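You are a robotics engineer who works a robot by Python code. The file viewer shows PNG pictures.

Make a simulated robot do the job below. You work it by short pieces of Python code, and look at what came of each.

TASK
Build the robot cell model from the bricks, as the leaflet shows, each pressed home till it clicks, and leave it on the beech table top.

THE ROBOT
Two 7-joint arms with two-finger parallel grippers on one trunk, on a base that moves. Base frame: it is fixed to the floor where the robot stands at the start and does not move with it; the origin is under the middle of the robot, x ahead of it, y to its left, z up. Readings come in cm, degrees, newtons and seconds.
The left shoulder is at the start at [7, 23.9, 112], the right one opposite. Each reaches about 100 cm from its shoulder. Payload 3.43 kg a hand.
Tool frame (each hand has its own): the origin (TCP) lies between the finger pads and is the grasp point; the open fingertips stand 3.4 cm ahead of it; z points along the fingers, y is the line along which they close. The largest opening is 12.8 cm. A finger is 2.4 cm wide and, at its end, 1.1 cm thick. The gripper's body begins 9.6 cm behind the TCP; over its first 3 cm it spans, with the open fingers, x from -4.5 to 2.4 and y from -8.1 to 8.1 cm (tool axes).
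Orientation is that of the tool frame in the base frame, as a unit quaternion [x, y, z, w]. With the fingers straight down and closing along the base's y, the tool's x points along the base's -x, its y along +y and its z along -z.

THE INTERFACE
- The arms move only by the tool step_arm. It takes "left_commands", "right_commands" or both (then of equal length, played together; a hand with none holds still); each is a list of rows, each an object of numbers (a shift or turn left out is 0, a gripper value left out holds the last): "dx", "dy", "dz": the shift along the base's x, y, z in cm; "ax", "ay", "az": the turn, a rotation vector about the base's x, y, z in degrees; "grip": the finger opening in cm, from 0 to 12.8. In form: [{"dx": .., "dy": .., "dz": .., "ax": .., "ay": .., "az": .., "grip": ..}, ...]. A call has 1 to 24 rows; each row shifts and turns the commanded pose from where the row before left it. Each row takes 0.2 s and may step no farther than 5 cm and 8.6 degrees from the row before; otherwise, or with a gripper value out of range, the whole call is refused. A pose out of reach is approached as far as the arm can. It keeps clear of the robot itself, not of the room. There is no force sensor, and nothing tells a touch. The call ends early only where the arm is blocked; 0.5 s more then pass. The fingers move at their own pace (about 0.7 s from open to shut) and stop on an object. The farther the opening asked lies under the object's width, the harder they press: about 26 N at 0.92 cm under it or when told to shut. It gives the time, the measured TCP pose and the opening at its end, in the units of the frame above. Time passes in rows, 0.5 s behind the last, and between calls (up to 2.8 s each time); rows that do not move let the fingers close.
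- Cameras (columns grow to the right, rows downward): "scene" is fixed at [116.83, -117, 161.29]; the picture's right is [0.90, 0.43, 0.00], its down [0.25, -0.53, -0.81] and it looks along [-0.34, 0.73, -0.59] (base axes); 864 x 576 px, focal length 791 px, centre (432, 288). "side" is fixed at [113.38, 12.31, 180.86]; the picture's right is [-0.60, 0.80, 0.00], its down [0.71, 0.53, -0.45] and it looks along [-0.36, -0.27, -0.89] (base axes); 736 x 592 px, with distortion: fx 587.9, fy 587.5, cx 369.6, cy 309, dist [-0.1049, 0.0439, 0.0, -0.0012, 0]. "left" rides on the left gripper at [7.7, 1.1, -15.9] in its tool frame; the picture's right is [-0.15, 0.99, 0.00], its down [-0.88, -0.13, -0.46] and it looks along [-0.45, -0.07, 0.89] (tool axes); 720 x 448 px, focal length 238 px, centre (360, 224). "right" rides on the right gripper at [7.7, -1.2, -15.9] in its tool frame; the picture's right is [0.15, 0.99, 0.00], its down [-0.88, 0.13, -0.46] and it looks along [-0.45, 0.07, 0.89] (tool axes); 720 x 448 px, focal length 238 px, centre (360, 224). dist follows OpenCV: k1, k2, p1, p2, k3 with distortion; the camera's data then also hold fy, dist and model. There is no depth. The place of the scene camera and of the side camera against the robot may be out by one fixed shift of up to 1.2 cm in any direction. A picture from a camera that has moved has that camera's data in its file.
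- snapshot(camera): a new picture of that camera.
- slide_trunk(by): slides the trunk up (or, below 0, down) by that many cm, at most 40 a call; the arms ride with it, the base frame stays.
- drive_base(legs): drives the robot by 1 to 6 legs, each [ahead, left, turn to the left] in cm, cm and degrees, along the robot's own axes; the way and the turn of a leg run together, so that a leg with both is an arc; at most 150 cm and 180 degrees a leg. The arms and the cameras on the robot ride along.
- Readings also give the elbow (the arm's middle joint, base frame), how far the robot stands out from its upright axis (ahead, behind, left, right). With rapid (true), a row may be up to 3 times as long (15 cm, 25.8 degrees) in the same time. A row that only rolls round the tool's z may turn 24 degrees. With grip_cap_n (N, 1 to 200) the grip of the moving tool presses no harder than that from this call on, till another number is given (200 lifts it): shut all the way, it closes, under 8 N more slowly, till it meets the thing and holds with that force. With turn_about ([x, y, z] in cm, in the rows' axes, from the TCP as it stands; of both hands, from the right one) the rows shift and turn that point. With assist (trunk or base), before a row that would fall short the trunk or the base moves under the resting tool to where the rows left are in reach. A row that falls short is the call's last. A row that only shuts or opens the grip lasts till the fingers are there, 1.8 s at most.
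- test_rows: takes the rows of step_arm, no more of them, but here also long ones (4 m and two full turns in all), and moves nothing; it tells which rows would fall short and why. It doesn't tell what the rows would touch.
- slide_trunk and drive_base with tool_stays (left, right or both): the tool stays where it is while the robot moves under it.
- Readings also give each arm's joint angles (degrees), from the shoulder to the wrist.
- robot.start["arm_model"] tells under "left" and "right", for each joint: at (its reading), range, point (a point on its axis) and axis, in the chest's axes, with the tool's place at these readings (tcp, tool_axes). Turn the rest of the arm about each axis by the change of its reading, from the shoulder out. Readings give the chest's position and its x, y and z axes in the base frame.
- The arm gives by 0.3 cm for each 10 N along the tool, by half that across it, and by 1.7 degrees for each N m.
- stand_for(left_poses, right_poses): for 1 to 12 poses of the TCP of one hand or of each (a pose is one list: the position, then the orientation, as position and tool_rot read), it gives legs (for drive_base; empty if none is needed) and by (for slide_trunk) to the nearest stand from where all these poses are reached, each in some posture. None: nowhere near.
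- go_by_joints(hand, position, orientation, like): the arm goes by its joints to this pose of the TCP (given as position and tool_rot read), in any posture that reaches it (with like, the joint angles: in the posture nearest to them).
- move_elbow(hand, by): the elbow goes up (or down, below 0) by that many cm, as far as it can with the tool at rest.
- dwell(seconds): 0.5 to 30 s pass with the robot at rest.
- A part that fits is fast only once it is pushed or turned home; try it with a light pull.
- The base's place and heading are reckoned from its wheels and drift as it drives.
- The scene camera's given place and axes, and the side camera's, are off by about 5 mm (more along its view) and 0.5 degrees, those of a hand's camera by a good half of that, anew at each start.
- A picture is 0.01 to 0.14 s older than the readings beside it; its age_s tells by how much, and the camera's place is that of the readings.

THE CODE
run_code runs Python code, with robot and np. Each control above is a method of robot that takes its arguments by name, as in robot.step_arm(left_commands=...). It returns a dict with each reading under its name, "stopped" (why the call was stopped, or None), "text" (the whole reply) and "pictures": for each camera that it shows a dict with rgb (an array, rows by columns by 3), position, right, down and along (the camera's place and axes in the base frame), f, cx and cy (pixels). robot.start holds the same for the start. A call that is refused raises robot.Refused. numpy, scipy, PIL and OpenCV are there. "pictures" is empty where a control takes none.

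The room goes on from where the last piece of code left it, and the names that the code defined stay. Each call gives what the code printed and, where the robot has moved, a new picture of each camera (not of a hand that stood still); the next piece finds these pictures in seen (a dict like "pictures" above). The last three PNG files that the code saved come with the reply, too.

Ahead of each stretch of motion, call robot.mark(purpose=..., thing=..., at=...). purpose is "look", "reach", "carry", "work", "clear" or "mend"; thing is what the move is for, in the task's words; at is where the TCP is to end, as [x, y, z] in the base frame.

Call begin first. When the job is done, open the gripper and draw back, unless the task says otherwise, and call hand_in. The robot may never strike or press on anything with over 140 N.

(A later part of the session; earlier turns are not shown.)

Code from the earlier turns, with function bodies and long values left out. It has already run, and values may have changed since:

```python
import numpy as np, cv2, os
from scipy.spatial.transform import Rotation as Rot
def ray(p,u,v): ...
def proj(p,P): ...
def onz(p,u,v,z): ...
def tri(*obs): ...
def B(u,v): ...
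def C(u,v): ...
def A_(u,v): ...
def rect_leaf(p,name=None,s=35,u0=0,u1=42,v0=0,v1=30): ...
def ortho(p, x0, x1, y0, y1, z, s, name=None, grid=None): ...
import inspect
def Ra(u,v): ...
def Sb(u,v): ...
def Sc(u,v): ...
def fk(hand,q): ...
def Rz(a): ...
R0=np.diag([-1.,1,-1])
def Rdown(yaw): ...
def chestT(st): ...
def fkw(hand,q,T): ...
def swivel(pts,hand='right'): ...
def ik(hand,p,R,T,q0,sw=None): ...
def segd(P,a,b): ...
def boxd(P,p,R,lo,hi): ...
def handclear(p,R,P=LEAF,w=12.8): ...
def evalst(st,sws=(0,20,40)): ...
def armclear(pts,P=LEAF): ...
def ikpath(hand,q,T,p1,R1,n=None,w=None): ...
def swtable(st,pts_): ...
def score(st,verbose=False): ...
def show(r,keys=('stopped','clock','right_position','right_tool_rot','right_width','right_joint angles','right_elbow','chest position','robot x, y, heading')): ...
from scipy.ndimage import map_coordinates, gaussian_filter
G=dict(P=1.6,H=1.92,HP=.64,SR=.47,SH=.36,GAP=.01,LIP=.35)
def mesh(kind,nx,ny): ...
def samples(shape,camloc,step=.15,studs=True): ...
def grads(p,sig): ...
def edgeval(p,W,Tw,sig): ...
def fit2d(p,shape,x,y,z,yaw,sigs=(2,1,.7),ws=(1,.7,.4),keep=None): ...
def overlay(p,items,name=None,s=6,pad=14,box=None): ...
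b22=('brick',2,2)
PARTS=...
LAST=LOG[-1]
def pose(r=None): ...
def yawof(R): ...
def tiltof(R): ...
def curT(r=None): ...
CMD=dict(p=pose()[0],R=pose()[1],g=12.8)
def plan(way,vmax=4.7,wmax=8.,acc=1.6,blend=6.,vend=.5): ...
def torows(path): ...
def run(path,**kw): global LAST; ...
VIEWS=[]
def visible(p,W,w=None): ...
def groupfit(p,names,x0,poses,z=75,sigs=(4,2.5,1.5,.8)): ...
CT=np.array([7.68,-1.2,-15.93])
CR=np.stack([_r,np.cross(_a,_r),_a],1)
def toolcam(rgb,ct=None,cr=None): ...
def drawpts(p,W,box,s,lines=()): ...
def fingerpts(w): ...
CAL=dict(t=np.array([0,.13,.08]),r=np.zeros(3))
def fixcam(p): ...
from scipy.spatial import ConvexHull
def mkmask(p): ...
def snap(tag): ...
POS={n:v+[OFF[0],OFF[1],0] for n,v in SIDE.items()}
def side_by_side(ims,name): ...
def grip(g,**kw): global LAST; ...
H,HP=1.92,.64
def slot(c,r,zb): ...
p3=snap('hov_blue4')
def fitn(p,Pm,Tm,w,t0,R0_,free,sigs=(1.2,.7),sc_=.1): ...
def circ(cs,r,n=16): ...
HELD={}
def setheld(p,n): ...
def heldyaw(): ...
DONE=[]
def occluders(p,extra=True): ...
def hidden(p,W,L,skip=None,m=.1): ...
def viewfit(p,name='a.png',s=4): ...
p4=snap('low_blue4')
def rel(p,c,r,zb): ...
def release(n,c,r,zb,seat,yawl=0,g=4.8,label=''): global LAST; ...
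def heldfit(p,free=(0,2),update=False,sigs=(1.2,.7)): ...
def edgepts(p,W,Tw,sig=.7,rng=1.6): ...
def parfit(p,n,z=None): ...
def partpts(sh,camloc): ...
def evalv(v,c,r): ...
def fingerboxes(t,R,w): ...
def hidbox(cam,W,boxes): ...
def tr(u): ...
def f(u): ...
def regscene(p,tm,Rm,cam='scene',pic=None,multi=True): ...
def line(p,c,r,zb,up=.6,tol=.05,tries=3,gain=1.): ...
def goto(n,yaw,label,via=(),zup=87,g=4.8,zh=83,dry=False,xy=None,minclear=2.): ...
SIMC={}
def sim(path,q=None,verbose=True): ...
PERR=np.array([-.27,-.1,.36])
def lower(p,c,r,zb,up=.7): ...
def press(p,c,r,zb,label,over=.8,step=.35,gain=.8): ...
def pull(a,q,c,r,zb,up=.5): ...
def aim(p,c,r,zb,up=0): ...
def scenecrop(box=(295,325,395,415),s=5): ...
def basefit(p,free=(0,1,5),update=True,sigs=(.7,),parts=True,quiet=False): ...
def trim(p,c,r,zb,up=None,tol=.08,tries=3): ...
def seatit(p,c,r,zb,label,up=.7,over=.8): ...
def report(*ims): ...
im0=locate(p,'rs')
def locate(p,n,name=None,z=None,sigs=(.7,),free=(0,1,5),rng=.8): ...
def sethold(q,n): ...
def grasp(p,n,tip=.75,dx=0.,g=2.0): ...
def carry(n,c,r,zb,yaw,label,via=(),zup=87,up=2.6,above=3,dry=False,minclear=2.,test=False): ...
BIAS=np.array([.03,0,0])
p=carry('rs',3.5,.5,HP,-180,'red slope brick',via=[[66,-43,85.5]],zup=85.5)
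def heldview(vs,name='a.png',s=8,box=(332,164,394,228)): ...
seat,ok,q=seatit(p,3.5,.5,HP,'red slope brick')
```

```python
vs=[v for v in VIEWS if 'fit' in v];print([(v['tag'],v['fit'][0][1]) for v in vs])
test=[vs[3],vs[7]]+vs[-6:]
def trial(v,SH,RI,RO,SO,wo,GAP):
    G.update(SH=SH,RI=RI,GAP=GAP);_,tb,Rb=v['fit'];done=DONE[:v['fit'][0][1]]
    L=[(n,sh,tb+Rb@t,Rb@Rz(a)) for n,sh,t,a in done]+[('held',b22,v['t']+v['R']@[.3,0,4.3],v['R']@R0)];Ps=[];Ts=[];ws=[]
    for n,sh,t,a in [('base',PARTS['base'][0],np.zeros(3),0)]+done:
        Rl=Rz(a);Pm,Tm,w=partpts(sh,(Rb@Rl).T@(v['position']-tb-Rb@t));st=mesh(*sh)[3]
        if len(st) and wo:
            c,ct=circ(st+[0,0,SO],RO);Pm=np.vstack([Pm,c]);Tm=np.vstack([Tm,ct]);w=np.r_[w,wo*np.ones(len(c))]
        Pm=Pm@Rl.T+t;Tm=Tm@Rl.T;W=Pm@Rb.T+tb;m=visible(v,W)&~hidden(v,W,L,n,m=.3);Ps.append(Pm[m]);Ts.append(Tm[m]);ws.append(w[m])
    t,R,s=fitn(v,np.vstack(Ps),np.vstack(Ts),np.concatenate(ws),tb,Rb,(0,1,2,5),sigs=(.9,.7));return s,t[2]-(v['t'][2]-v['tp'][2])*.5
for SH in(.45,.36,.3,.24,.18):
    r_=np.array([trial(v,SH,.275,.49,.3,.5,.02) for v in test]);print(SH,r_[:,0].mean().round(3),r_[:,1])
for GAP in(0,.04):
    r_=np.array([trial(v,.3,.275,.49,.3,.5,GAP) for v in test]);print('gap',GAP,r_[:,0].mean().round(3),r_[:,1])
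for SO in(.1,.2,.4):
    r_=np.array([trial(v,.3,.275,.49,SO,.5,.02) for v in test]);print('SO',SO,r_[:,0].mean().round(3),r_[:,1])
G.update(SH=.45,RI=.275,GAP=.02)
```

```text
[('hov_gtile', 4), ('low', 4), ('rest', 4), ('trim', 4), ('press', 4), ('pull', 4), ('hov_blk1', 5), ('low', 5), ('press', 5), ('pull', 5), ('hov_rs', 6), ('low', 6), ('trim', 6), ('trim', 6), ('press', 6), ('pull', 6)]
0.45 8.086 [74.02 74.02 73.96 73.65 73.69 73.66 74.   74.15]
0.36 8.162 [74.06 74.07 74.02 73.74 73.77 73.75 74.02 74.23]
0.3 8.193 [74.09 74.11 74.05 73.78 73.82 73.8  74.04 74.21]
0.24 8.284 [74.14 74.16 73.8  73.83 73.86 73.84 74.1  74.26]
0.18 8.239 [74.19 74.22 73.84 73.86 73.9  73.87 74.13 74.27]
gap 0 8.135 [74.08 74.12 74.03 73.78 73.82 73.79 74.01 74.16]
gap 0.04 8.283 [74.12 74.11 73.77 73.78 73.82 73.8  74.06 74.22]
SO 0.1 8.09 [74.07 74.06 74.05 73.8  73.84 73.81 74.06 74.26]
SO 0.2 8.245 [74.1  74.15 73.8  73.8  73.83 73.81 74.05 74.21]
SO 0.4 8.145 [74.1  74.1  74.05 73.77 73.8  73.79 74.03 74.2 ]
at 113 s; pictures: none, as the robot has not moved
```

```python
G.update(SH=.3);ZT=74.03;TIPZ=3.38
def zprior(p): return ZT+p['t'][2]-(.5*p['t'][2]+.3*(p['tp'][2]+.12)+.2*(p['cmd'][0][2]+.35))
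def basefit2(p,loc):
    if 'fit2' in p: return p['fit2']
    t,R=basefit(p,free=(0,1,2,5),quiet=True)
    if p['tag'] not in('press','pull'):
        Pm,Tm,w=p['loc'];z=.5*(t[2]+zprior(p));cam=p['position'];c=(Pm@R.T+t).mean(0)
        t0=t+(cam-c)/(cam-c)[2]*(z-t[2])
        d=np.linalg.norm(proj(p,Pm@R.T+t)-proj(p,t+R@loc),axis=1);w2=w*(.3+np.exp(-(d/60)**2))
        p['z1']=t[2];t,R,s=fitn(p,Pm,Tm,w2,t0,R,(0,1,5),sigs=(.8,));p['basepts']=(Pm@R.T+t)[w!=.5]
    POS['base']=np.r_[t[:2],np.degrees(np.arctan2(R[1,0],R[0,0]))];p['fit2']=(t,R);return t,R
_src=inspect.getsource(basefit) if False else None
def basefit(p,free=(0,1,5),update=True,sigs=(.8,),parts=True,quiet=False):
    b=POS['base'];Rb=Rz(b[2]);tb=np.r_[b[:2],ZT];L=occluders(p);Ps=[];Ts=[];ws=[]
    for n,sh,t,a in [('base',PARTS['base'][0],np.zeros(3),0)]+(DONE if parts else []):
        Rl=Rz(a);Pm,Tm,w=partpts(sh,(Rb@Rl).T@(p['position']-tb-Rb@t));st=mesh(*sh)[3]
        if len(st):
            c,ct=circ(st+[0,0,.25],.49);Pm=np.vstack([Pm,c]);Tm=np.vstack([Tm,ct]);w=np.r_[w,.5*np.ones(len(c))]
        Pm=Pm@Rl.T+t;Tm=Tm@Rl.T;W=Pm@Rb.T+tb;m=visible(p,W)&~hidden(p,W,L,n)
        Ps.append(Pm[m]);Ts.append(Tm[m]);ws.append(w[m])
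    Pm,Tm,w=np.vstack(Ps),np.vstack(Ts),np.concatenate(ws);W=Pm@Rb.T+tb;T=Tm@Rb.T;p['loc']=(Pm,Tm,w)
    gr=np.arange(-.56,.6,.08);zs=(-.2,0,.2,.45) if 2 in free else (0,)
    c=sorted(((-(w[::3]*edgeval(p,W[::3]+[dx,dy,dz],T[::3],.8)**.7).sum(),dx,dy,dz) for dx in gr for dy in gr for dz in zs))
    starts=[np.array(c[0][1:])]
    for k in c[1:60]:
        if len(starts)<3 and min(np.linalg.norm(np.array(k[1:])-s) for s in starts)>.19: starts.append(np.array(k[1:]))
    res=sorted((fitn(p,Pm,Tm,w,tb+s,Rb,free,sigs=sigs) for s in starts),key=lambda x:-x[2]);t,R,s=res[0];yaw=np.degrees(np.arctan2(R[1,0],R[0,0]))
    if not quiet: print('base',t,round(yaw,2),'score',[round(float(x[2]),2) for x in res])
    if update: POS['base']=np.r_[t[:2],yaw]
    p['basepts']=(Pm@R.T+t)[w!=.5];p['score']=s
    return t,R
def aim(p,c,r,zb,up=0):
    loc=np.array([(4.5-c)*1.6,(2.5-r)*1.6,zb]);t,R=basefit2(p,loc);d=p['t']+p['R']@HELD['t']-(t+R@loc)-BIAS
    dy=(POS['base'][2]-yawof(p['R'])-heldyaw()+45)%90-45
    if 'd' not in p: print('   model',t,round(POS['base'][2],2),f"zfree {p.get('z1',0):.2f} s {p['score']:.1f}",'part against seat',d,'yaw off',round(-dy,2))
    p['d']=d;p['mz']=t[2]-ZT;Rc=Rdown(yawof(p['cmd'][1])+dy*.7)
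    return p['cmd'][0]-d+[0,0,up]+(p['cmd'][1]-Rc)@HELD['t']*[1,1,0],Rc
def motion(a,b):
    """scale and shift of the model between two hand pictures"""
    uv=proj(a,a['basepts']);m=np.zeros((448,720),np.uint8);cv2.fillPoly(m,[np.round(uv[ConvexHull(uv).vertices]).astype(np.int32)],1)
    m[a['mask']>0]=0;m[165:260,335:388]=0
    def pre(v): g=cv2.cvtColor(v['rgb'],cv2.COLOR_RGB2GRAY).astype(np.float32);g=gaussian_filter(g,.9)-gaussian_filter(g,3);return g/(gaussian_filter(np.abs(g),5)+2)
    cc,M=cv2.findTransformECC(pre(a).astype(np.float32),pre(b).astype(np.float32),np.eye(2,3,dtype=np.float32),cv2.MOTION_AFFINE,(3,200,1e-6),m,1)
    c=uv.mean(0);return round(float(np.sqrt(np.linalg.det(M[:,:2]))),4),M[:,:2]@c+M[:,2]-c,round(cc,2)
for i,j in((-2,-1),(-3,-2)): print(vs[i]['tag'],vs[j]['tag'],motion(vs[i],vs[j]))
print('failed one',motion(VIEWS[12],VIEWS[13]),'black',motion(vs[8],vs[9]))
def pull(a,q,c,r,zb,up=.5):
    z=.6*(q['tp'][2]-.22)+.4*(q['t'][2]-.35);a=np.r_[a[:2],z]
    run([(a+[0,0,-.1],CMD['R'],CMD['g']),(a+[0,0,up],CMD['R'],CMD['g'])]);q2=snap('pull');aim(q2,c,r,zb);viewfit(q2)
    s,sh,cc=motion(q,q2);rise=.5*(q2['tp'][2]-q['tp'][2]+q2['t'][2]-q['t'][2])
    ok=abs(s-1)<.007 and rise>.28 and cc>.6;print('hand rose',round(rise,2),'model scale',s,'shift',sh,cc,'HOLDS' if ok else 'NOT SURE');return a,ok
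seat[2]=78.85-.22
release('rs',3.5,.5,HP,seat,yawl=90,label='red slope brick')
p=goto('orange',POS['orange'][2]-180,'orange 2x2 brick',zup=85.5,zh=82.5,via=[[70,-41,86]])
im0=locate(p,'orange');side_by_side([im0,scenecrop()],'a.png')
```

```text
press pull (0.9993, array([-0.02,  0.  ]), 0.99)
Traceback (most recent call last):
  File "code55", line 46, in <module>
    for i,j in((-2,-1),(-3,-2)): print(vs[i]['tag'],vs[j]['tag'],motion(vs[i],vs[j]))
                                                                 ~~~~~~^^^^^^^^^^^^^
  File "code55", line 44, in motion
    cc,M=cv2.findTransformECC(pre(a).astype(np.float32),pre(b).astype(np.float32),np.eye(2,3,dtype=np.float32),cv2.MOTION_AFFINE,(3,200,1e-6),m,1)
         ~~~~~~~~~~~~~~~~~~~~^^^^^^^^^^^^^^^^^^^^^^^^^^^^^^^^^^^^^^^^^^^^^^^^^^^^^^^^^^^^^^^^^^^^^^^^^^^^^^^^^^^^^^^^^^^^^^^^^^^^^^^^^^^^^^^^^^^^^
cv2.error: OpenCV(4.12.0) /io/opencv/modules/video/src/ecc.cpp:589: error: (-7:Iterations do not converge) The algorithm stopped before its convergence. The correlation is going to be minimized. Images may be uncorrelated or non-overlapped in function 'findTransformECC'
at 113 s; pictures: none, as the robot has not moved
```

```python
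_motion=motion
def motion(a,b):
    try: return _motion(a,b)
    except cv2.error: return 0,np.zeros(2),0
print('failed one',motion(VIEWS[12],VIEWS[13]),'black',motion(vs[8],vs[9]))
def pull(a,q,c,r,zb,up=.5):
    z=.6*(q['tp'][2]-.22)+.4*(q['t'][2]-.35);a=np.r_[a[:2],z]
    run([(a+[0,0,-.1],CMD['R'],CMD['g']),(a+[0,0,up],CMD['R'],CMD['g'])]);q2=snap('pull');aim(q2,c,r,zb);viewfit(q2)
    s,sh,cc=motion(q,q2);rise=.5*(q2['tp'][2]-q['tp'][2]+q2['t'][2]-q['t'][2])
    ok=abs(s-1)<.007 and rise>.28 and cc>.6;print('hand rose',round(rise,2),'model scale',s,'shift',sh,cc,'HOLDS' if ok else 'NOT SURE');return a,ok
seat[2]=78.85-.22
release('rs',3.5,.5,HP,seat,yawl=90,label='red slope brick')
p=goto('orange',POS['orange'][2]-180,'orange 2x2 brick',zup=85.5,zh=82.5,via=[[70,-41,86]])
im0=locate(p,'orange');side_by_side([im0,scenecrop()],'a.png')
```

```text
failed one (0.9763, array([-1.82, -0.33]), 0.93) black (0.999, array([-0.06,  0.07]), 0.97)
released rs 4.78 None
rows 9 clear {'up': 30.8, 'fore': 12.1, 'fing': 8.9, 'body': 5.8, 'cam': 7.4, 'fl': 9.6} margin 16 j 4 end q [-48 106 -41  99   9   1 -22] sw 90 err 0.01
t116.3 pos [ 80.15 -40.98  82.81] err [-0.36 -0.07  0.31] yaw 159.13 tilt [ 0.11 -0.02] w 4.78 q [-44 106 -45 101   4   1 -17] sw 90 chest 134.82
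h_orange tool by cam - cmd [-0.17 -0.25  0.34] - read [ 0.19 -0.19  0.03] yaw 159.03 tilt [ 0.16 -0.09]
orange at [ 80.47 -41.09 -19.88] moved [-0.05 -0.17  1.03] scores [11.3, 7.5, 6.9]
at 116 s; pictures: scene, right, side, a.png
```

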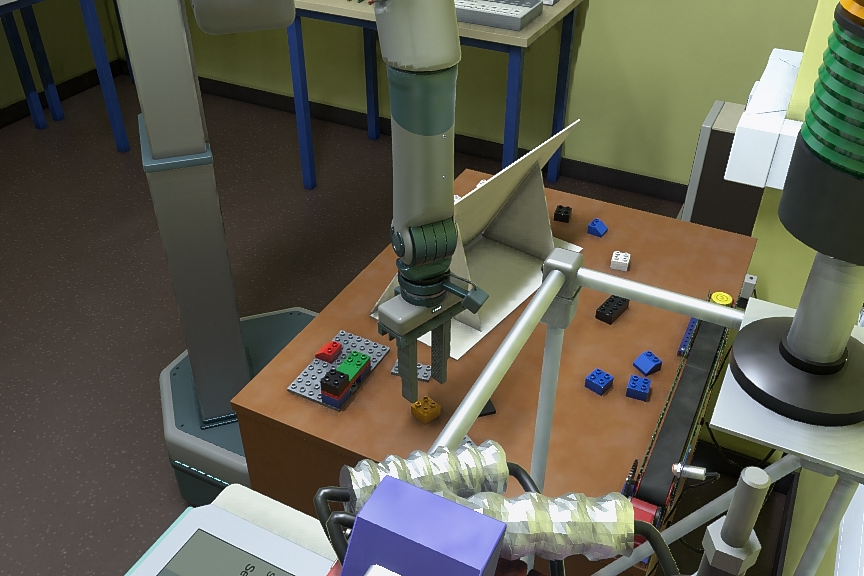

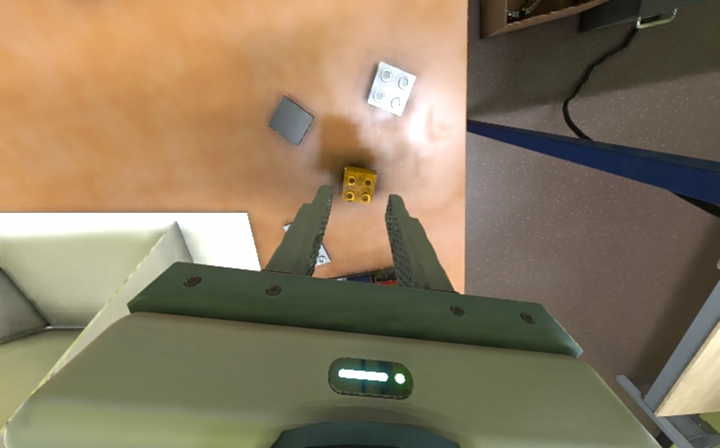

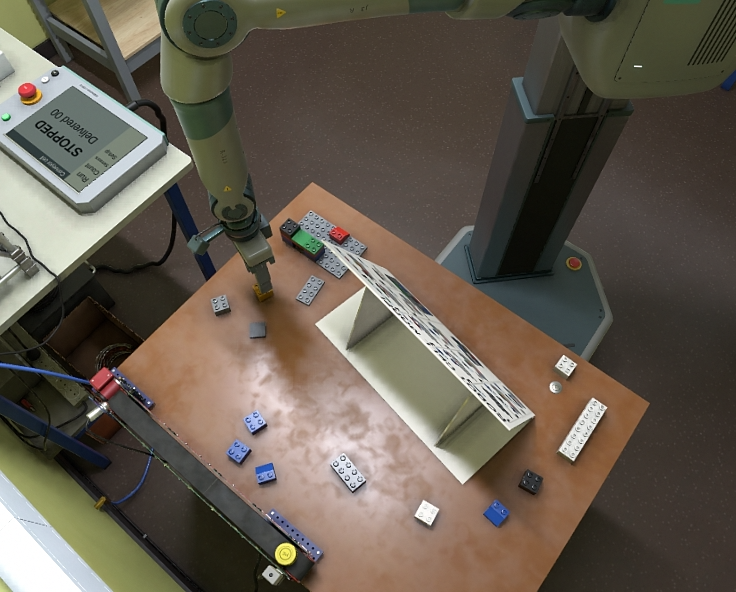

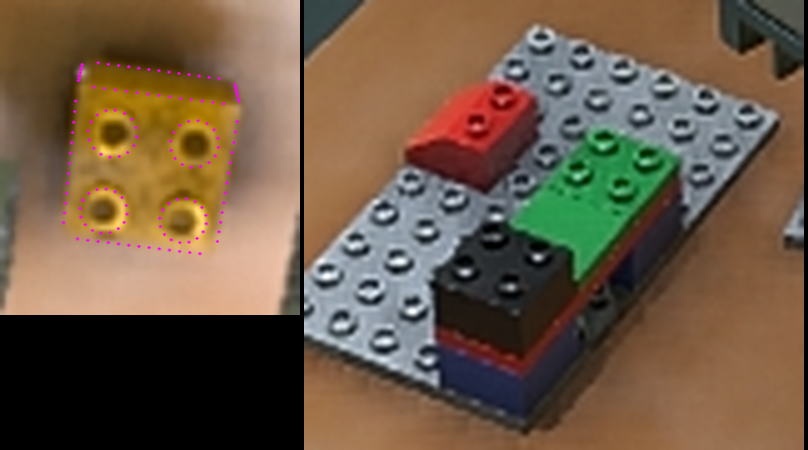

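```python
def carry(n,c,r,zb,yaw,label,via=(),zup=87,up=2.6,above=3,dry=False,minclear=2.,test=False,rise=1.5):
    Rd=Rdown(POS['base'][2]-90+yaw-((heldyaw()+45)%90-45));t=slot(c,r,zb)-Rd@HELD['t'];hov=t+[0,0,up]-PERR
    way=[(CMD['p']+[0,0,rise],CMD['R'],None),(np.r_[CMD['p'][:2],zup],None,None)]+[(w[:3],Rdown(w[3]) if len(w)>3 else None,None) for w in via]+[(hov+[0,0,above],None,None),(hov+[0,0,1.5],Rd,None),(hov,None,None)]
    path=plan(way,wmax=8.4);sim(path);cl=modelclear(path);print('clear of model',cl)
    if test: print(robot.test_rows(right_commands=torows(path[::-2][::-1]))['text'])
    if dry: return path
    assert min(SIMC.values())>minclear and cl>.7,SIMC
    robot.mark(purpose='carry',thing=label,at=[float(x) for x in t])
    run(path);p=snap('hov_'+n);t2,R2=heldfit(p,(0,),sigs=(.8,))
    if abs(t2[0]-HELD['t'][0])<.13: HELD['t']=HELD['t']+.6*(t2-HELD['t'])
    aim(p,c,r,zb);viewfit(p);return p
def modelcloud():
    b=POS['base'];Rb=Rz(b[2]);tb=np.r_[b[:2],ZT];out=[]
    for n,sh,t,a in DONE:
        V=mesh(*sh)[0];lo,hi=V.min(0),V.max(0)+[0,0,0 if sh[0]=='tile' else .4]
        g=np.array([(x,y,hi[2]) for x in np.linspace(lo[0],hi[0],9) for y in np.linspace(lo[1],hi[1],5)]);out.append((g@Rz(a).T+t)@Rb.T+tb)
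    return np.vstack(out)
def modelclear(path,skip=0):
    P=modelcloud();d=99;pp=[(CMD['p'],CMD['R'],CMD['g'])]+path
    for (p0,Ra,g0),(p1_,Rb,g) in list(zip(pp,pp[1:]))[skip:]:
      for f_ in(.5,1):
        q_=p0+(p1_-p0)*f_+PERR;w=3.2 if HELD else g
        d=min(d,boxd(P,q_,Rb,[-1.2,-w/2-1.1,-9],[1.2,w/2+1.1,3.4]))
        if HELD:
            V=mesh(*PARTS[HELD['n']][0])[0];d=min(d,boxd(P,q_+Rb@HELD['t'],Rb@HELD['R'],V.min(0),V.max(0)))
    return round(float(d),1)
q,im=grasp(p,'orange',tip=.75)
assert 2.8<LAST['right_width']<3.25
BIAS=np.array([.04,0,0])
p=carry('orange',6.5,1.5,HP,-180,'orange 2x2 brick',via=[[68,-41,86]],zup=85.5,above=4)
seat,ok,q=seatit(p,6.5,1.5,HP,'orange 2x2 brick')
report(im,scenecrop())
```

```text
t118.1 pos [ 80.38 -40.94  77.86] err [-0.25 -0.1   0.05] yaw 160.08 tilt [ 0.11 -0.02] w 3.09 q [-67 103 -23  95   3   0 -17] sw 90 chest 134.82
held_orange tool by cam - cmd [-0.23 -0.18  0.15] - read [ 0.02 -0.08  0.09] yaw 160.05 tilt [ 0.23 -0.03]
orange at [ 80.39 -41.02 -19.85] moved [-0.08  0.07  0.03] scores [10.4, 10.4, 7.4]
held [0.01 0.   3.95] yaw in hand -179.9
rows 9 clear {'up': 30.3, 'fore': 11.4, 'fing': 11.9, 'body': 5.8, 'cam': 10.9, 'fl': 9.5} margin 5 j 1 end q [-12  97 -86 119 -18 -24 -27] sw 100 err 0.01
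clear of model 1.0
t120.5 pos [ 61.82 -41.16  80.97] err [-0.35  0.01  0.11] yaw 178.85 tilt [-0.   -0.11] w 3.09 q [-15  97 -83 120 -22 -25 -24] sw 102 chest 134.43
hov_orange tool by cam - cmd [-0.19 -0.03  0.17] - read [ 0.16 -0.04  0.06] yaw 178.92 tilt [ 0.07 -0.12]
   in hand [-0.    0.    3.95] moved [-0.01  0.    0.  ] turned [0. 0. 0.] score 9.62
   model [ 63.77 -38.17  73.93] 89.89 zfree 73.88 s 9.0 part against seat [-0.23  0.17  2.51] yaw off -0.87
t121.5 pos [ 62.13 -41.23  79.3 ] err [-0.27  0.11  0.25] yaw 179.89 tilt [-0.   -0.11] w 3.09 q [-16  95 -82 118 -20 -24 -26] sw 101 chest 134.43
low tool by cam - cmd [-0.11 -0.15  0.39] - read [ 0.17 -0.26  0.14] yaw 179.69 tilt [ 0.1  -0.19]
   model [ 63.84 -38.28  74.  ] 89.84 zfree 73.95 s 9.1 part against seat [ 0.01 -0.01  0.85] yaw off -0.06
t123.1 pos [ 62.14 -41.34  78.77] err [-0.25 -0.    1.37] yaw 179.89 tilt [-0.11 -0.11] w 3.1 q [-16  94 -82 117 -20 -24 -26] sw 101 chest 134.36
press tool by cam - cmd [-0.12 -0.15  1.31] - read [ 0.13 -0.15 -0.06] yaw 179.67 tilt [-0.12 -0.21]
   model [ 63.71 -38.31  73.98] 89.34 zfree 0.00 s 10.0 part against seat [0.16 0.01 0.13] yaw off 0.44
   in hand [-0.11  0.    3.95] moved [-0.11  0.    0.  ] turned [0. 0. 0.] score 9.66
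t124.2 pos [ 62.12 -41.25  79.33] err [-0.27  0.09  0.36] yaw 179.77 tilt [ 0.11 -0.23] w 3.11 q [-16  95 -82 118 -20 -24 -26] sw 101 chest 134.42
pull tool by cam - cmd [-0.16 -0.12  0.47] - read [ 0.11 -0.21  0.11] yaw 179.61 tilt [ 0.18 -0.22]
   model [ 63.69 -38.23  73.99] 89.74 zfree 0.00 s 9.1 part against seat [ 0.1  -0.02  0.86] yaw off -0.04
hand rose 0.65 model scale 0 shift [0. 0.] 0 NOT SURE
at 124 s; pictures: scene, right, side, a.png
```

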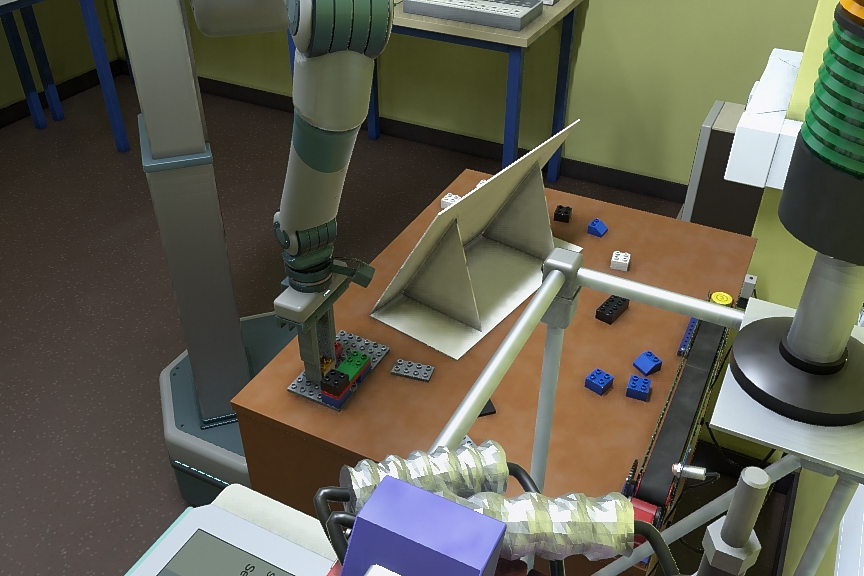

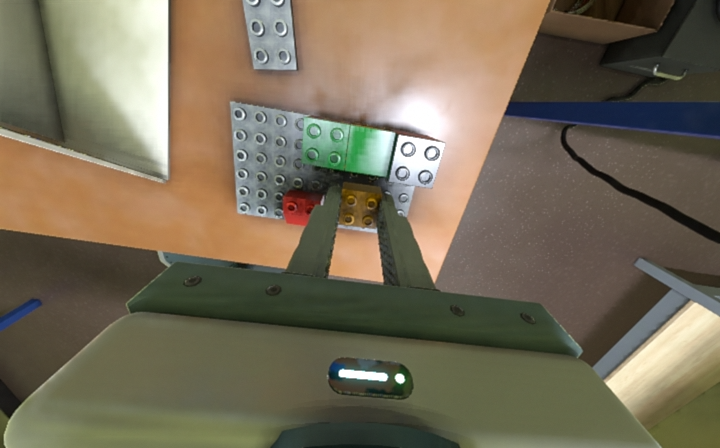

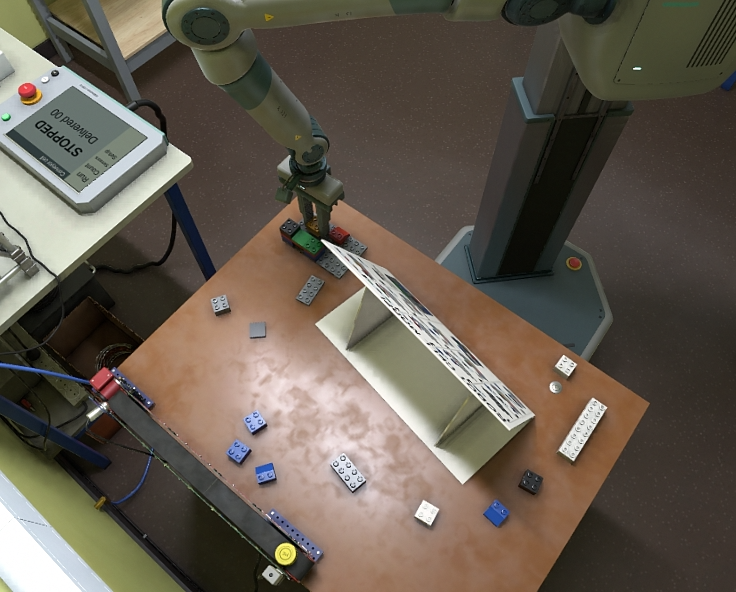

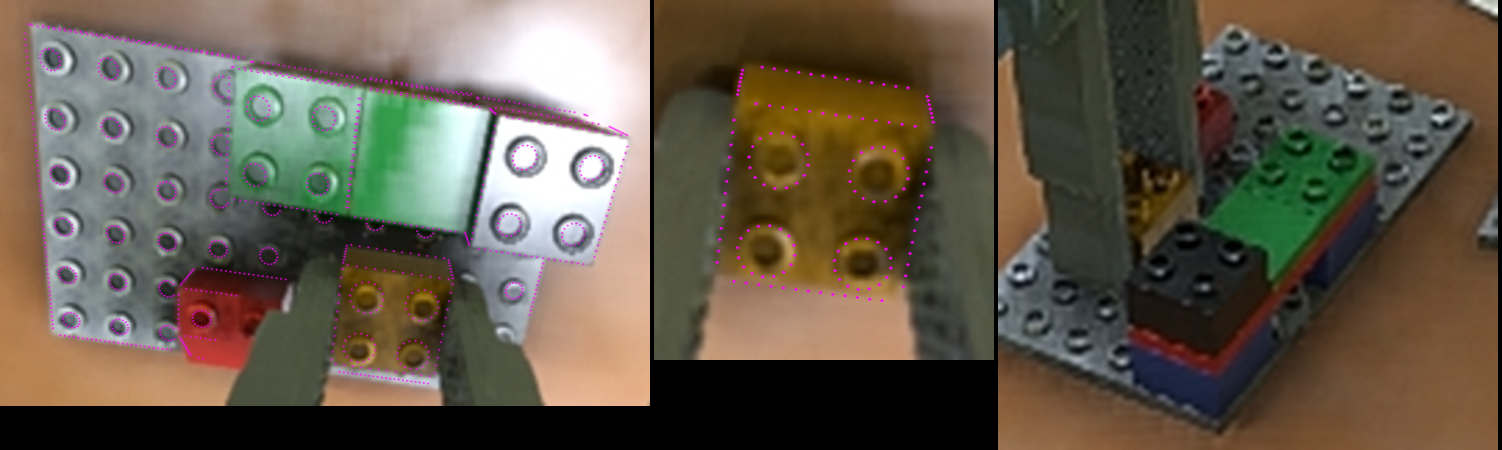

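```python
q2=VIEWS[-1];heldfit(q2,(0,),sigs=(.8,));heldfit(q2,(0,2,4),sigs=(.8,))
HELD['t']=np.array([0.,0,3.68]);q2.pop('d');q2.pop('fit2');q2['tag']='low';BIAS=np.array([.03,0,0])
robot.mark(purpose='mend',thing='orange 2x2 brick',at=[62.,-41.3,78.7])
def touch(p,c,r,zb,tol=.085,tries=3,depth=.12):
    """set the part lightly on the studs; if it is off there, lift, correct and set it down again"""
    for i in range(tries):
        a,R=aim(p,c,r,zb);g=CMD['g'];z0=CMD['p'][2]
        if p['tag']=='touch':
            a[2]=zs;xy=CMD['p'][:2]+.9*(a[:2]-CMD['p'][:2])
            path=[(np.r_[CMD['p'][:2],zs+.65],CMD['R'],g),(np.r_[xy,zs+.7],R,g),(np.r_[xy,zs+.6],R,g),(np.r_[xy,zs+.35],R,g),(np.r_[xy,zs+depth],R,g)]
        else:
            zs=a[2];xy=CMD['p'][:2]+.8*(a[:2]-CMD['p'][:2]);path=[(np.r_[xy,z],R,g) for z in np.linspace(z0-.1,zs+depth,3)]
        run(path);p=snap('touch');aim(p,c,r,zb);p['zs']=zs
        if np.hypot(*p['d'][:2])<tol: break
    viewfit(p);return p
def basefit2(p,loc):
    if 'fit2' in p: return p['fit2']
    t,R=basefit(p,free=(0,1,2,5),quiet=True)
    if p['tag']!='pull':
        Pm,Tm,w=p['loc'];z=t[2] if p['tag']=='press' else .5*(t[2]+(zprior(p) if p['tag']!='touch' else ZT+.4*(p['t'][2]-p['tp'][2]-.12)));cam=p['position'];c=(Pm@R.T+t).mean(0)
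        t0=t+(cam-c)/(cam-c)[2]*(z-t[2])
        d=np.linalg.norm(proj(p,Pm@R.T+t)-proj(p,t+R@loc),axis=1);w2=w*(.3+np.exp(-(d/60)**2))
        p['z1']=t[2];t,R,s=fitn(p,Pm,Tm,w2,t0,R,(0,1,5),sigs=(.8,));p['basepts']=(Pm@R.T+t)[w!=.5]
    POS['base']=np.r_[t[:2],np.degrees(np.arctan2(R[1,0],R[0,0]))];p['fit2']=(t,R);return t,R
p=trim(q2,6.5,1.5,HP,up=.7)
p=touch(p,6.5,1.5,HP);heldfit(p,(0,),sigs=(.8,))
```

```text
in hand [-0.11  0.    3.95] moved [-0.11  0.    0.  ] turned [0. 0. 0.] score 9.45
   in hand [0.08 0.   3.63] moved [ 0.08  0.   -0.32] turned [-0.    1.54 -0.  ] score 9.93
   model [ 63.7  -38.23  74.02] 89.82 zfree 73.99 s 9.2 part against seat [ 0.1  -0.02  1.1 ] yaw off -0.11
t125.2 pos [ 62.09 -41.23  78.88] err [-0.22  0.09  0.31] yaw 179.77 tilt [ 0.11 -0.23] w 3.11 q [-16  95 -82 117 -20 -24 -26] sw 101 chest 134.42
trim tool by cam - cmd [-0.15 -0.04  0.39] - read [ 0.07 -0.13  0.09] yaw 179.72 tilt [ 0.16 -0.22]
   model [ 63.75 -38.12  73.98] 89.91 zfree 73.93 s 9.2 part against seat [-0.03 -0.03  0.67] yaw off -0.09
t126.0 pos [ 62.   -41.24  78.62] err [-0.33  0.05  0.6 ] yaw 179.77 tilt [ 0.23 -0.12] w 3.11 q [-16  94 -82 117 -20 -24 -27] sw 101 chest 134.44
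touch tool by cam - cmd [-0.13 -0.08  0.69] - read [ 0.2  -0.13  0.09] yaw 179.65 tilt [ 0.12 -0.08]
   model [ 63.72 -38.19  74.  ] 89.31 zfree 73.98 s 10.1 part against seat [0.08 0.   0.39] yaw off 0.44
   in hand [-0.01  0.    3.68] moved [-0.01  0.    0.  ] turned [0. 0. 0.] score 9.53
at 126 s; pictures: scene, right, side, a.png
```

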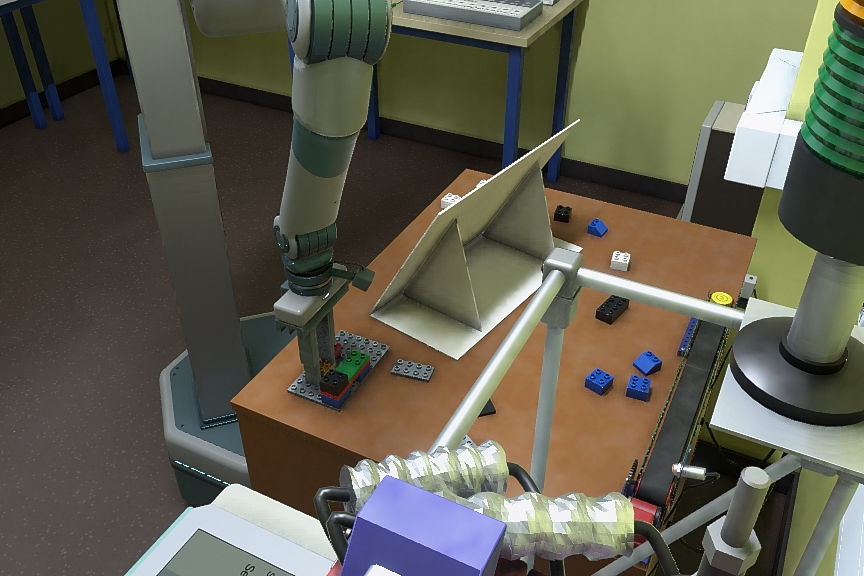

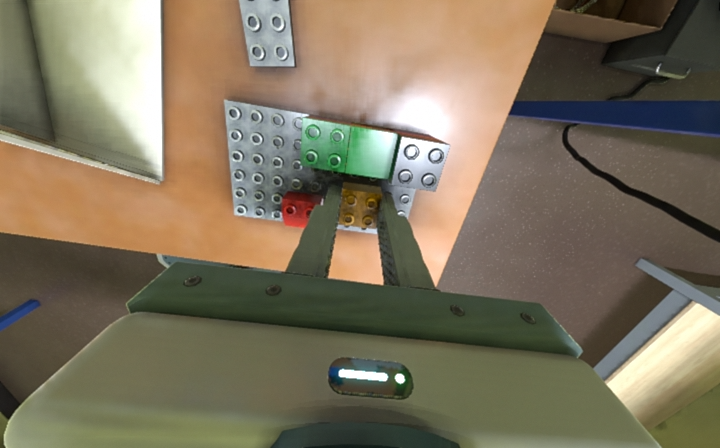

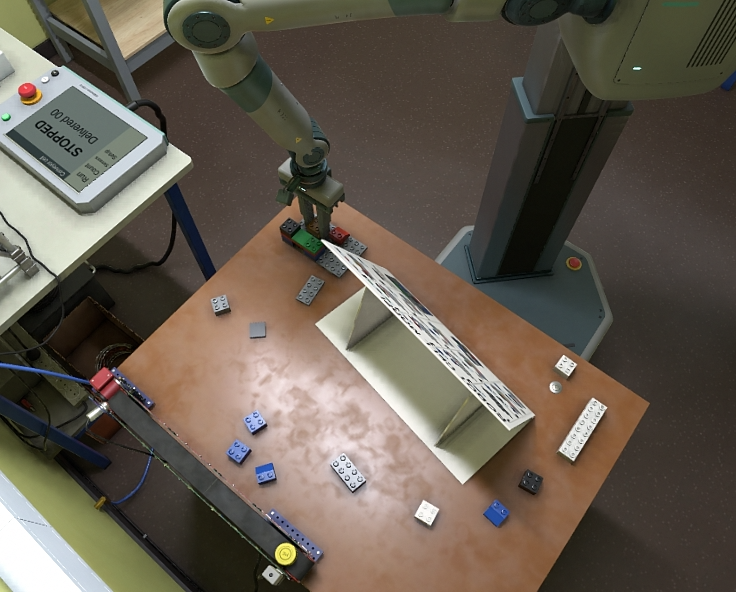

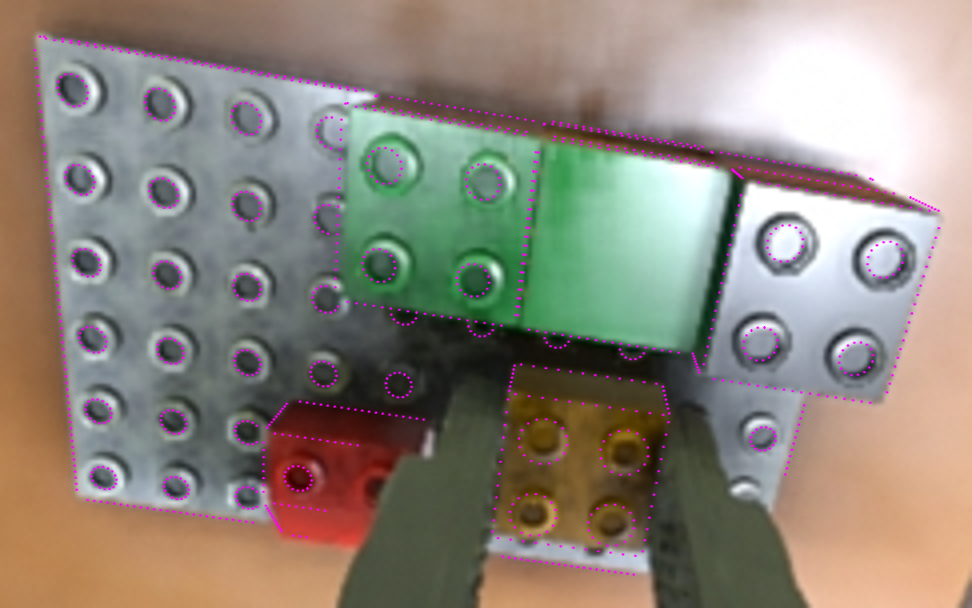

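```python
from scipy.ndimage import spline_filter
def edgeoff(p,uv,n,sig=.7,rng=1.5):
    key=('s',sig)
    if key not in p: p[key]=[np.stack([spline_filter(a,3) for a in g_]) for g_ in grads(p,sig)]
    gx,gy=p[key];ds=np.arange(-rng,rng+.01,.1);Q=uv[:,None]+ds[None,:,None]*n[:,None];co=[Q[...,1],Q[...,0]]
    g=np.sqrt(sum((map_coordinates(gx[c],co,order=3,prefilter=False)*n[:,:1]+map_coordinates(gy[c],co,order=3,prefilter=False)*n[:,1:])**2 for c in range(3)))
    k=g.argmax(1);return ds[k],g.max(1),(k>0)&(k<len(ds)-1)
def feats(v,tb,Rb,done,heldbox=None):
    L=[(n,sh,tb+Rb@t,Rb@Rz(a)) for n,sh,t,a in done]+[heldbox or ('held',('brick',2,2),v['t']+v['R']@[.2,0,4.3],v['R']@R0)];out=[]
    for n,sh,t,a in [('base',PARTS['base'][0],np.zeros(3),0)]+done:
        Rl=Rz(a);Pm,Tm,K=samples(sh,(Rb@Rl).T@(v['position']-tb-Rb@t),step=.25,studs=False);st=mesh(*sh)[3]
        N=np.zeros_like(Pm);V=mesh(*sh)[0];ab=V[:,:2].max(0);N[:,:2]=np.sign(Pm[:,:2])*(np.abs(Pm[:,:2])>ab-1e-3)
        kind=np.zeros(len(Pm),int);top=Pm[:,2]>V[:,2].max()-1e-3;kind[~top]=3
        for k_,r_,h_ in((1,.275,.3),(2,.49,.25)):
            if len(st):
                c,ct=circ(st+[0,0,h_],r_,12);Pm=np.vstack([Pm,c]);Tm=np.vstack([Tm,ct]);N=np.vstack([N,np.cross(ct,[0,0,1])]);kind=np.r_[kind,np.full(len(c),k_)]
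        Pm=Pm@Rl.T+t;Tm=Tm@Rl.T;N=N@Rl.T;W=Pm@Rb.T+tb;m=visible(v,W)&~hidden(v,W,L,n,m=.25)
        out.append((Pm[m],Tm[m],N[m],kind[m]))
    return [np.concatenate(x) for x in zip(*out)]
CV=[]
for v in VIEWS:
    if 'fit2' in v: t_,R_=v['fit2'];nd=7
    elif 'fit' in v: t_,R_=v['fit'][1:];nd=v['fit'][0][1]
    else: continue
    if v['tag'] in('press','pull','rest'): continue
    CV.append(dict(v=v,t=t_.copy(),R=R_.copy(),F=feats(v,t_,R_,DONE[:nd]),nd=nd))
for v,nd,b in((p3,0,[63.53,-37.95,88.25]),(p4,0,[63.5,-37.89,88.3]),(VIEWS[10],1,[63.63,-37.89,88.14])):
    t_=np.r_[b[:2],74.05 if nd==0 else 74.23];CV.append(dict(v=v,t=t_,R=Rz(b[2]),F=feats(v,t_,Rz(b[2]),DONE[:nd]),nd=nd))
NAMES=['rx','ry','rz','df','k1','gap','hi','ri','ho','ro','zs','htop']
def camproj(c,g,u,P=None):
    Pm,Tm,N,k=c['F'];v=c['v']
    if P is None: P=Pm
    Q=P+N*np.where(k==1,g[7],np.where(k==2,g[9],-g[5]))[:,None];Q=Q+np.outer(np.where(k==1,g[6],np.where(k==2,g[8],np.where(k==0,g[11],0))),[0,0,1]);Q[:,2]*=1+g[10]
    W=Q@(Rot.from_rotvec(np.radians(u[3:])).as_matrix()@c['R']).T+c['t']+u[:3]
    X=(W-v['t'])@v['R']-(CT+CAL['t']);X=X@(Rot.from_rotvec(np.radians(g[:3])).as_matrix()@Rot.from_rotvec(CAL['r']).as_matrix()@CR)
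    x=X[:,:2]/X[:,2:];return x*(1+g[4]*(x**2).sum(1))[:,None]*238.4*(1+g[3])+[360,224]
def bundle(freeg,its=4,g0=None):
    g=np.zeros(12) if g0 is None else g0.copy();U=np.zeros((len(CV),6))
    for it in range(its):
        for c,u in zip(CV,U):
            uv=camproj(c,g,u);t=camproj(c,g,u,c['F'][0]+.02*c['F'][1])-uv;t/=np.linalg.norm(t,axis=1)[:,None];n=np.stack([t[:,1],-t[:,0]],1)
            d,gm,ok=edgeoff(c['v'],uv,n,rng=1.5 if it<2 else 1.1);c['e']=uv+d[:,None]*n;c['n']=n;c['w']=ok*np.minimum(gm/20,1)
        ng=len(freeg)
        for sub in range(2):
            Hs=np.zeros((ng+6*len(CV),)*2);b=np.zeros(len(Hs));tot=0;sw=0
            for i,(c,u) in enumerate(zip(CV,U)):
                res=lambda g,u:((camproj(c,g,u)-c['e'])*c['n']).sum(1);r0=res(g,u)
                J=np.stack([(res(g+np.eye(12)[k]*1e-4,u)-r0)/1e-4 for k in freeg]+[(res(g,u+np.eye(6)[k]*1e-4)-r0)/1e-4 for k in range(6)],1)
                w=c['w']**2/(1+(r0/.4)**2)/.8**2;idx=np.r_[np.arange(ng),ng+6*i+np.arange(6)].astype(int)
                Hs[np.ix_(idx,idx)]+=J.T@(J*w[:,None]);b[idx]-=J.T@(w*r0);tot+=(c['w']**2*np.minimum(r0**2,.64)).sum();sw+=(c['w']**2).sum()
                for k in(3,4): j=ng+6*i+k;Hs[j,j]+=1/.12**2;b[j]-=u[k]/.12**2
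            dx=np.linalg.solve(Hs+1e-6*np.eye(len(Hs)),b);g[list(freeg)]+=dx[:ng];U+=dx[ng:].reshape(-1,6)
    print('rms',round(np.sqrt(tot/sw),3),{NAMES[k]:round(float(g[k]),3) for k in freeg});return g,U
for fg in([],[5,6,7,8,9,11],[0,1,5,6,7,8,9,11],[0,1,5,6,7,8,9,10,11],[0,1,3,4,5,6,7,8,9,10,11]):
    g_,U_=bundle(fg);print('   z',np.array([c['t'][2] for c in CV])+U_[:,2]);print('   yaw',np.array([np.degrees(np.arctan2(c['R'][1,0],c['R'][0,0])) for c in CV])+U_[:,5])
```

```text
rms 0.466 {}
   z [74.07 74.06 74.11 74.11 74.04 73.92 73.86 73.78 73.82 73.92 73.97 73.99 73.93 73.97 74.04 74.09 74.27]
   yaw [88.5  88.61 88.65 88.45 88.42 89.15 89.27 89.21 89.27 89.71 89.58 89.56 89.67 89.19 88.25 88.34 88.15]
rms 0.437 {'gap': -0.0, 'hi': -0.113, 'ri': 0.003, 'ho': -0.103, 'ro': -0.033, 'htop': -0.212}
   z [74.26 74.22 74.28 74.35 74.24 74.08 73.97 73.88 73.92 74.05 74.1  74.12 74.06 74.12 74.16 74.22 74.4 ]
   yaw [88.51 88.62 88.66 88.39 88.39 89.16 89.26 89.21 89.25 89.66 89.53 89.48 89.6  89.1  88.26 88.35 88.19]
rms 0.428 {'rx': -0.352, 'ry': 0.771, 'gap': 0.001, 'hi': -0.034, 'ri': 0.003, 'ho': -0.012, 'ro': -0.029, 'htop': -0.127}
   z [74.12 74.06 74.12 74.27 74.14 73.95 73.83 73.74 73.79 73.83 73.88 73.9  73.85 73.89 74.02 74.08 74.33]
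   yaw [88.5  88.66 88.64 88.46 88.47 88.96 89.12 89.08 89.14 89.44 89.28 89.25 89.37 89.02 88.18 88.24 88.11]
rms 0.425 {'rx': -0.356, 'ry': 0.639, 'gap': 0.002, 'hi': -0.048, 'ri': 0.003, 'ho': -0.017, 'ro': -0.028, 'zs': -0.024, 'htop': -0.144}
   z [74.16 74.12 74.17 74.31 74.18 74.04 73.9  73.82 73.86 73.91 73.96 73.97 73.93 73.93 74.07 74.13 74.38]
   yaw [88.49 88.63 88.63 88.44 88.46 88.91 89.14 89.09 89.15 89.43 89.28 89.25 89.36 89.02 88.18 88.25 88.12]
rms 0.424 {'rx': -0.376, 'ry': 0.838, 'df': 0.007, 'k1': 0.009, 'gap': 0.003, 'hi': -0.054, 'ri': 0.003, 'ho': -0.024, 'ro': -0.029, 'zs': -0.017, 'htop': -0.15}
   z [73.93 73.89 73.96 74.05 73.94 73.85 73.72 73.63 73.68 73.69 73.76 73.77 73.73 73.73 73.88 73.95 74.18]
   yaw [88.51 88.66 88.65 88.41 88.43 88.9  89.1  89.05 89.13 89.48 89.34 89.3  89.43 89.08 88.17 88.22 88.01]
at 126 s; pictures: none, as the robot has not moved
```

```python
CAL0=dict(t=CAL['t'].copy(),r=CAL['r'].copy())
def setcal(rx,ry):
    r=np.radians([rx,ry,0]);Pf=np.array([0,0,3.2]);c0=CT+CAL0['t']
    CAL['r']=r;CAL['t']=Pf+Rot.from_rotvec(r).as_matrix()@(c0-Pf)-CT
    for v in VIEWS: fixcam(v)
def featfit(v,F,t,R,free,g,w0=None,its=3,zprior=None):
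    c=dict(v=v,t=t.copy(),R=R.copy(),F=F);u=np.zeros(6)
    for it in range(its):
        uv=camproj(c,g,u);tt=camproj(c,g,u,F[0]+.02*F[1])-uv;tt/=np.linalg.norm(tt,axis=1)[:,None];n=np.stack([tt[:,1],-tt[:,0]],1)
        d,gm,ok=edgeoff(v,uv,n,rng=1.5 if it<its-1 else 1.2);e=uv+d[:,None]*n;w_=(ok*np.minimum(gm/20,1))**2*(1 if w0 is None else w0)
        for sub in range(2):
            res=lambda u:((camproj(c,g,u)-e)*n).sum(1);r0=res(u);J=np.stack([(res(u+np.eye(6)[k]*1e-4)-r0)/1e-4 for k in free],1)
            w=w_/(1+(r0/.4)**2)/1.5**2;Hs=J.T@(J*w[:,None])+1e-6*np.eye(len(free));b=-J.T@(w*r0)
            if zprior is not None: j=free.index(2);Hs[j,j]+=1/zprior[1]**2;b[j]-=(t[2]+u[2]-zprior[0])/zprior[1]**2
            u[list(free)]+=np.linalg.solve(Hs,b)
    return t+u[:3],Rot.from_rotvec(np.radians(u[3:])).as_matrix()@R,np.sqrt((w_*np.minimum(r0**2,.64)).sum()/w_.sum())
def partfeats(v,sh,t,R):
    Pm,Tm,K=samples(sh,R.T@(v['position']-t),step=.12,studs=False);V,_,_,st=mesh(*sh);ab=V[:,:2].max(0)
    N=np.zeros_like(Pm);N[:,:2]=np.sign(Pm[:,:2])*(np.abs(Pm[:,:2])>ab-1e-3);kind=np.where(Pm[:,2]>V[:,2].max()-1e-3,0,3)
    for k_,r_,h_ in((1,.275,.3),(2,.49,.25)):
        if len(st):
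            c,ct=circ(st+[0,0,h_],r_,16);Pm=np.vstack([Pm,c]);Tm=np.vstack([Tm,ct]);N=np.vstack([N,np.cross(ct,[0,0,1])]);kind=np.r_[kind,np.full(len(c),k_)]
    m=visible(v,Pm@R.T+t);return [a[m] for a in(Pm,Tm,N,kind)]
pulls=[v for v in VIEWS if v['tag'].startswith('pull')]
SEATED=[(pulls[0],0,[63.45,-37.87,74.27,88.23]),(pulls[2],1,[63.62,-37.92,74.83,88.0]),(pulls[3],2,[63.73,-38.27,74.55,88.3]),(pulls[4],3,[63.62,-38.0,74.4,88.96]),(pulls[5],4,[63.68,-38.45,74.53,88.73]),(pulls[6],5,[63.61,-38.28,74.6,88.75]),(pulls[7],6,[63.55,-38.09,74.2,89.23])]
for rx,ry,gg in((0,0,{6:-.11,8:-.1,9:-.03,11:-.2}),(-.35,.7,{6:-.04,8:-.015,9:-.03,11:-.13})):
    setcal(rx,ry);g=np.zeros(12)
    for k,x in gg.items(): g[k]=x
    print(rx,ry,CAL['t'])
    for v,nd,b in SEATED:
        t,R=np.array(b[:3]),Rz(b[3]);n,sh,tl,al=DONE[nd]
        F=feats(v,t,R,DONE[:nd],('held',sh,t+R@tl,R@Rz(al)));t,R,s=featfit(v,F,t,R,(0,1,2,5),g,its=5)
        ts,Rs=t+R@tl,R@Rz(al);t2,R2,s2=featfit(v,partfeats(v,sh,ts,Rs),ts,Rs,(0,1),g,its=4)
        print(f'  {n:6s} seat in tool',v['R'].T@(ts-v['t']),'part-seat',(v['R'].T@(t2-ts))[:2],round(s,2),round(s2,2))
setcal(0,0)
```

```text
0 0 [0.   0.13 0.08]
  blue4  seat in tool [-0.09  0.02  4.06] part-seat [0.01 0.  ] 0.42 0.53
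  blue1  seat in tool [-0.09  0.02  3.91] part-seat [ 0.05 -0.02] 0.39 0.51
  red6   seat in tool [-0.15 -0.07  3.29] part-seat [0.08 0.07] 0.4 0.45
  green  seat in tool [-0.01 -0.07  3.39] part-seat [0.02 0.07] 0.46 0.51
  gtile  seat in tool [-0.   -0.04  3.31] part-seat [0.   0.07] 0.43 0.36
  blk1   seat in tool [-0.1   0.02  4.05] part-seat [0.01 0.01] 0.42 0.43
  rs     seat in tool [ 0.56 -0.01  4.15] part-seat [-0.02  0.02] 0.5 0.43
-0.35 0.7 [-0.23  0.01 -0.01]
  blue4  seat in tool [-0.09  0.03  4.12] part-seat [ 0.03 -0.  ] 0.45 0.48
  blue1  seat in tool [-0.1   0.03  3.98] part-seat [ 0.05 -0.04] 0.47 0.51
  red6   seat in tool [-0.11 -0.05  3.36] part-seat [0.03 0.05] 0.4 0.49
  green  seat in tool [ 0.02 -0.06  3.45] part-seat [-0.01  0.05] 0.41 0.53
  gtile  seat in tool [ 0.03 -0.02  3.37] part-seat [-0.05  0.05] 0.44 0.36
  blk1   seat in tool [-0.09  0.02  4.2 ] part-seat [-0.05  0.01] 0.45 0.45
  rs     seat in tool [ 0.56 -0.01  4.16] part-seat [-0.02  0.02] 0.48 0.43
at 126 s; pictures: none, as the robot has not moved
```

```python
setcal(-.3,.5);GG=np.zeros(12);GG[[6,8,9,11]]=[-.06,-.04,-.03,-.15];ZT=74.1;TIPZ=3.31;BIAS=np.zeros(3)
def basefit2(p,loc):
    if 'fit3' in p: return p['fit3']
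    t,R=basefit(p,free=(0,1,2,5),quiet=True)
    hb=('held',PARTS[HELD['n']][0],p['t']+p['R']@HELD['t'],p['R']@HELD['R']) if HELD else None
    F=feats(p,t,R,DONE,hb);d=np.linalg.norm(proj(p,F[0]@R.T+t)-proj(p,t+R@loc),axis=1);w0=.4+np.exp(-(d/60)**2)
    zp={'pull':None,'press':(ZT+.4*(p['t'][2]-p['tp'][2]-.12),.15),'touch':(ZT+.4*(p['t'][2]-p['tp'][2]-.12),.06)}.get(p['tag'],(zprior(p),.05))
    t,R,s=featfit(p,F,t,R,(0,1,2,5),GG,w0,its=4,zprior=zp);p['z1']=s
    POS['base']=np.r_[t[:2],np.degrees(np.arctan2(R[1,0],R[0,0]))];p['fit3']=(t,R);p['basepts']=(F[0]@R.T+t)[F[3]!=2];return t,R
def heldfit2(p,free=(0,1)):
    t=p['t']+p['R']@HELD['t'];R=p['R']@HELD['R'];sh=PARTS[HELD['n']][0]
    t2,R2,s=featfit(p,partfeats(p,sh,t,R),t,R,free,GG,its=4);th=p['R'].T@(t2-p['t'])
    print('   in hand',th,'moved',th-HELD['t'],round(s,2),*(['turn',round(np.degrees(Rot.from_matrix(R2@R.T).as_rotvec()[2]),2)] if 5 in free else []));return th
def sethold(q,n):
    zt=ZT+(q['t'][2]-(.5*q['t'][2]+.3*(q['tp'][2]+.1)+.2*(q['cmd'][0][2]+.28)))
    im=locate(q,n,z=zt,rng=.7);t=np.r_[POS[n][:2],zt];R=Rz(POS[n][2]);t,R,s=featfit(q,partfeats(q,PARTS[n][0],t,R),t,R,(0,1,5),GG,its=4)
    a=np.degrees(np.arctan2(R[1,0],R[0,0]))-yawof(q['R']);e=(a+45)%90-45;a-=e*.6
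    HELD.clear();HELD.update(n=n,t=q['R'].T@(t-q['t']),R=R0@Rz(a));HELD['t'][1]*=.3
    print('held',HELD['t'],'yaw in hand',round(heldyaw(),2),'seen',round(e,2));return im
HELD['t']=np.array([0,0,3.61])
for v in VIEWS[-5:]:
    v.pop('d',None);print(v['tag']);aim(v,6.5,1.5,HP);heldfit2(v)
```

```text
low
   model [ 63.85 -38.3   74.08] 89.52 zfree 0.48 s 9.4 part against seat [0.07 0.   1.11] yaw off 0.26
   in hand [ 0.09 -0.03  3.61] moved [ 0.09 -0.03 -0.  ] 0.46
press
   model [ 63.69 -38.3   73.99] 89.07 zfree 0.43 s 10.0 part against seat [0.23 0.   0.47] yaw off 0.71
   in hand [ 0.01 -0.    3.61] moved [ 0.01 -0.    0.  ] 0.38
low
   model [ 63.69 -38.24  74.08] 89.49 zfree 0.47 s 9.5 part against seat [ 0.15 -0.01  1.11] yaw off 0.21
   in hand [0.   0.   3.61] moved [ 0.  0. -0.] 0.4
trim
   model [ 63.74 -38.14  74.05] 89.62 zfree 0.47 s 9.5 part against seat [ 0.03 -0.01  0.66] yaw off 0.2
   in hand [-0.    0.01  3.61] moved [-0.    0.01 -0.  ] 0.41
touch
   model [ 63.7  -38.2   74.05] 89.02 zfree 0.44 s 10.1 part against seat [0.15 0.   0.41] yaw off 0.73
   in hand [ 0.01 -0.    3.61] moved [ 0.01 -0.   -0.  ] 0.41
at 126 s; pictures: none, as the robot has not moved
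```

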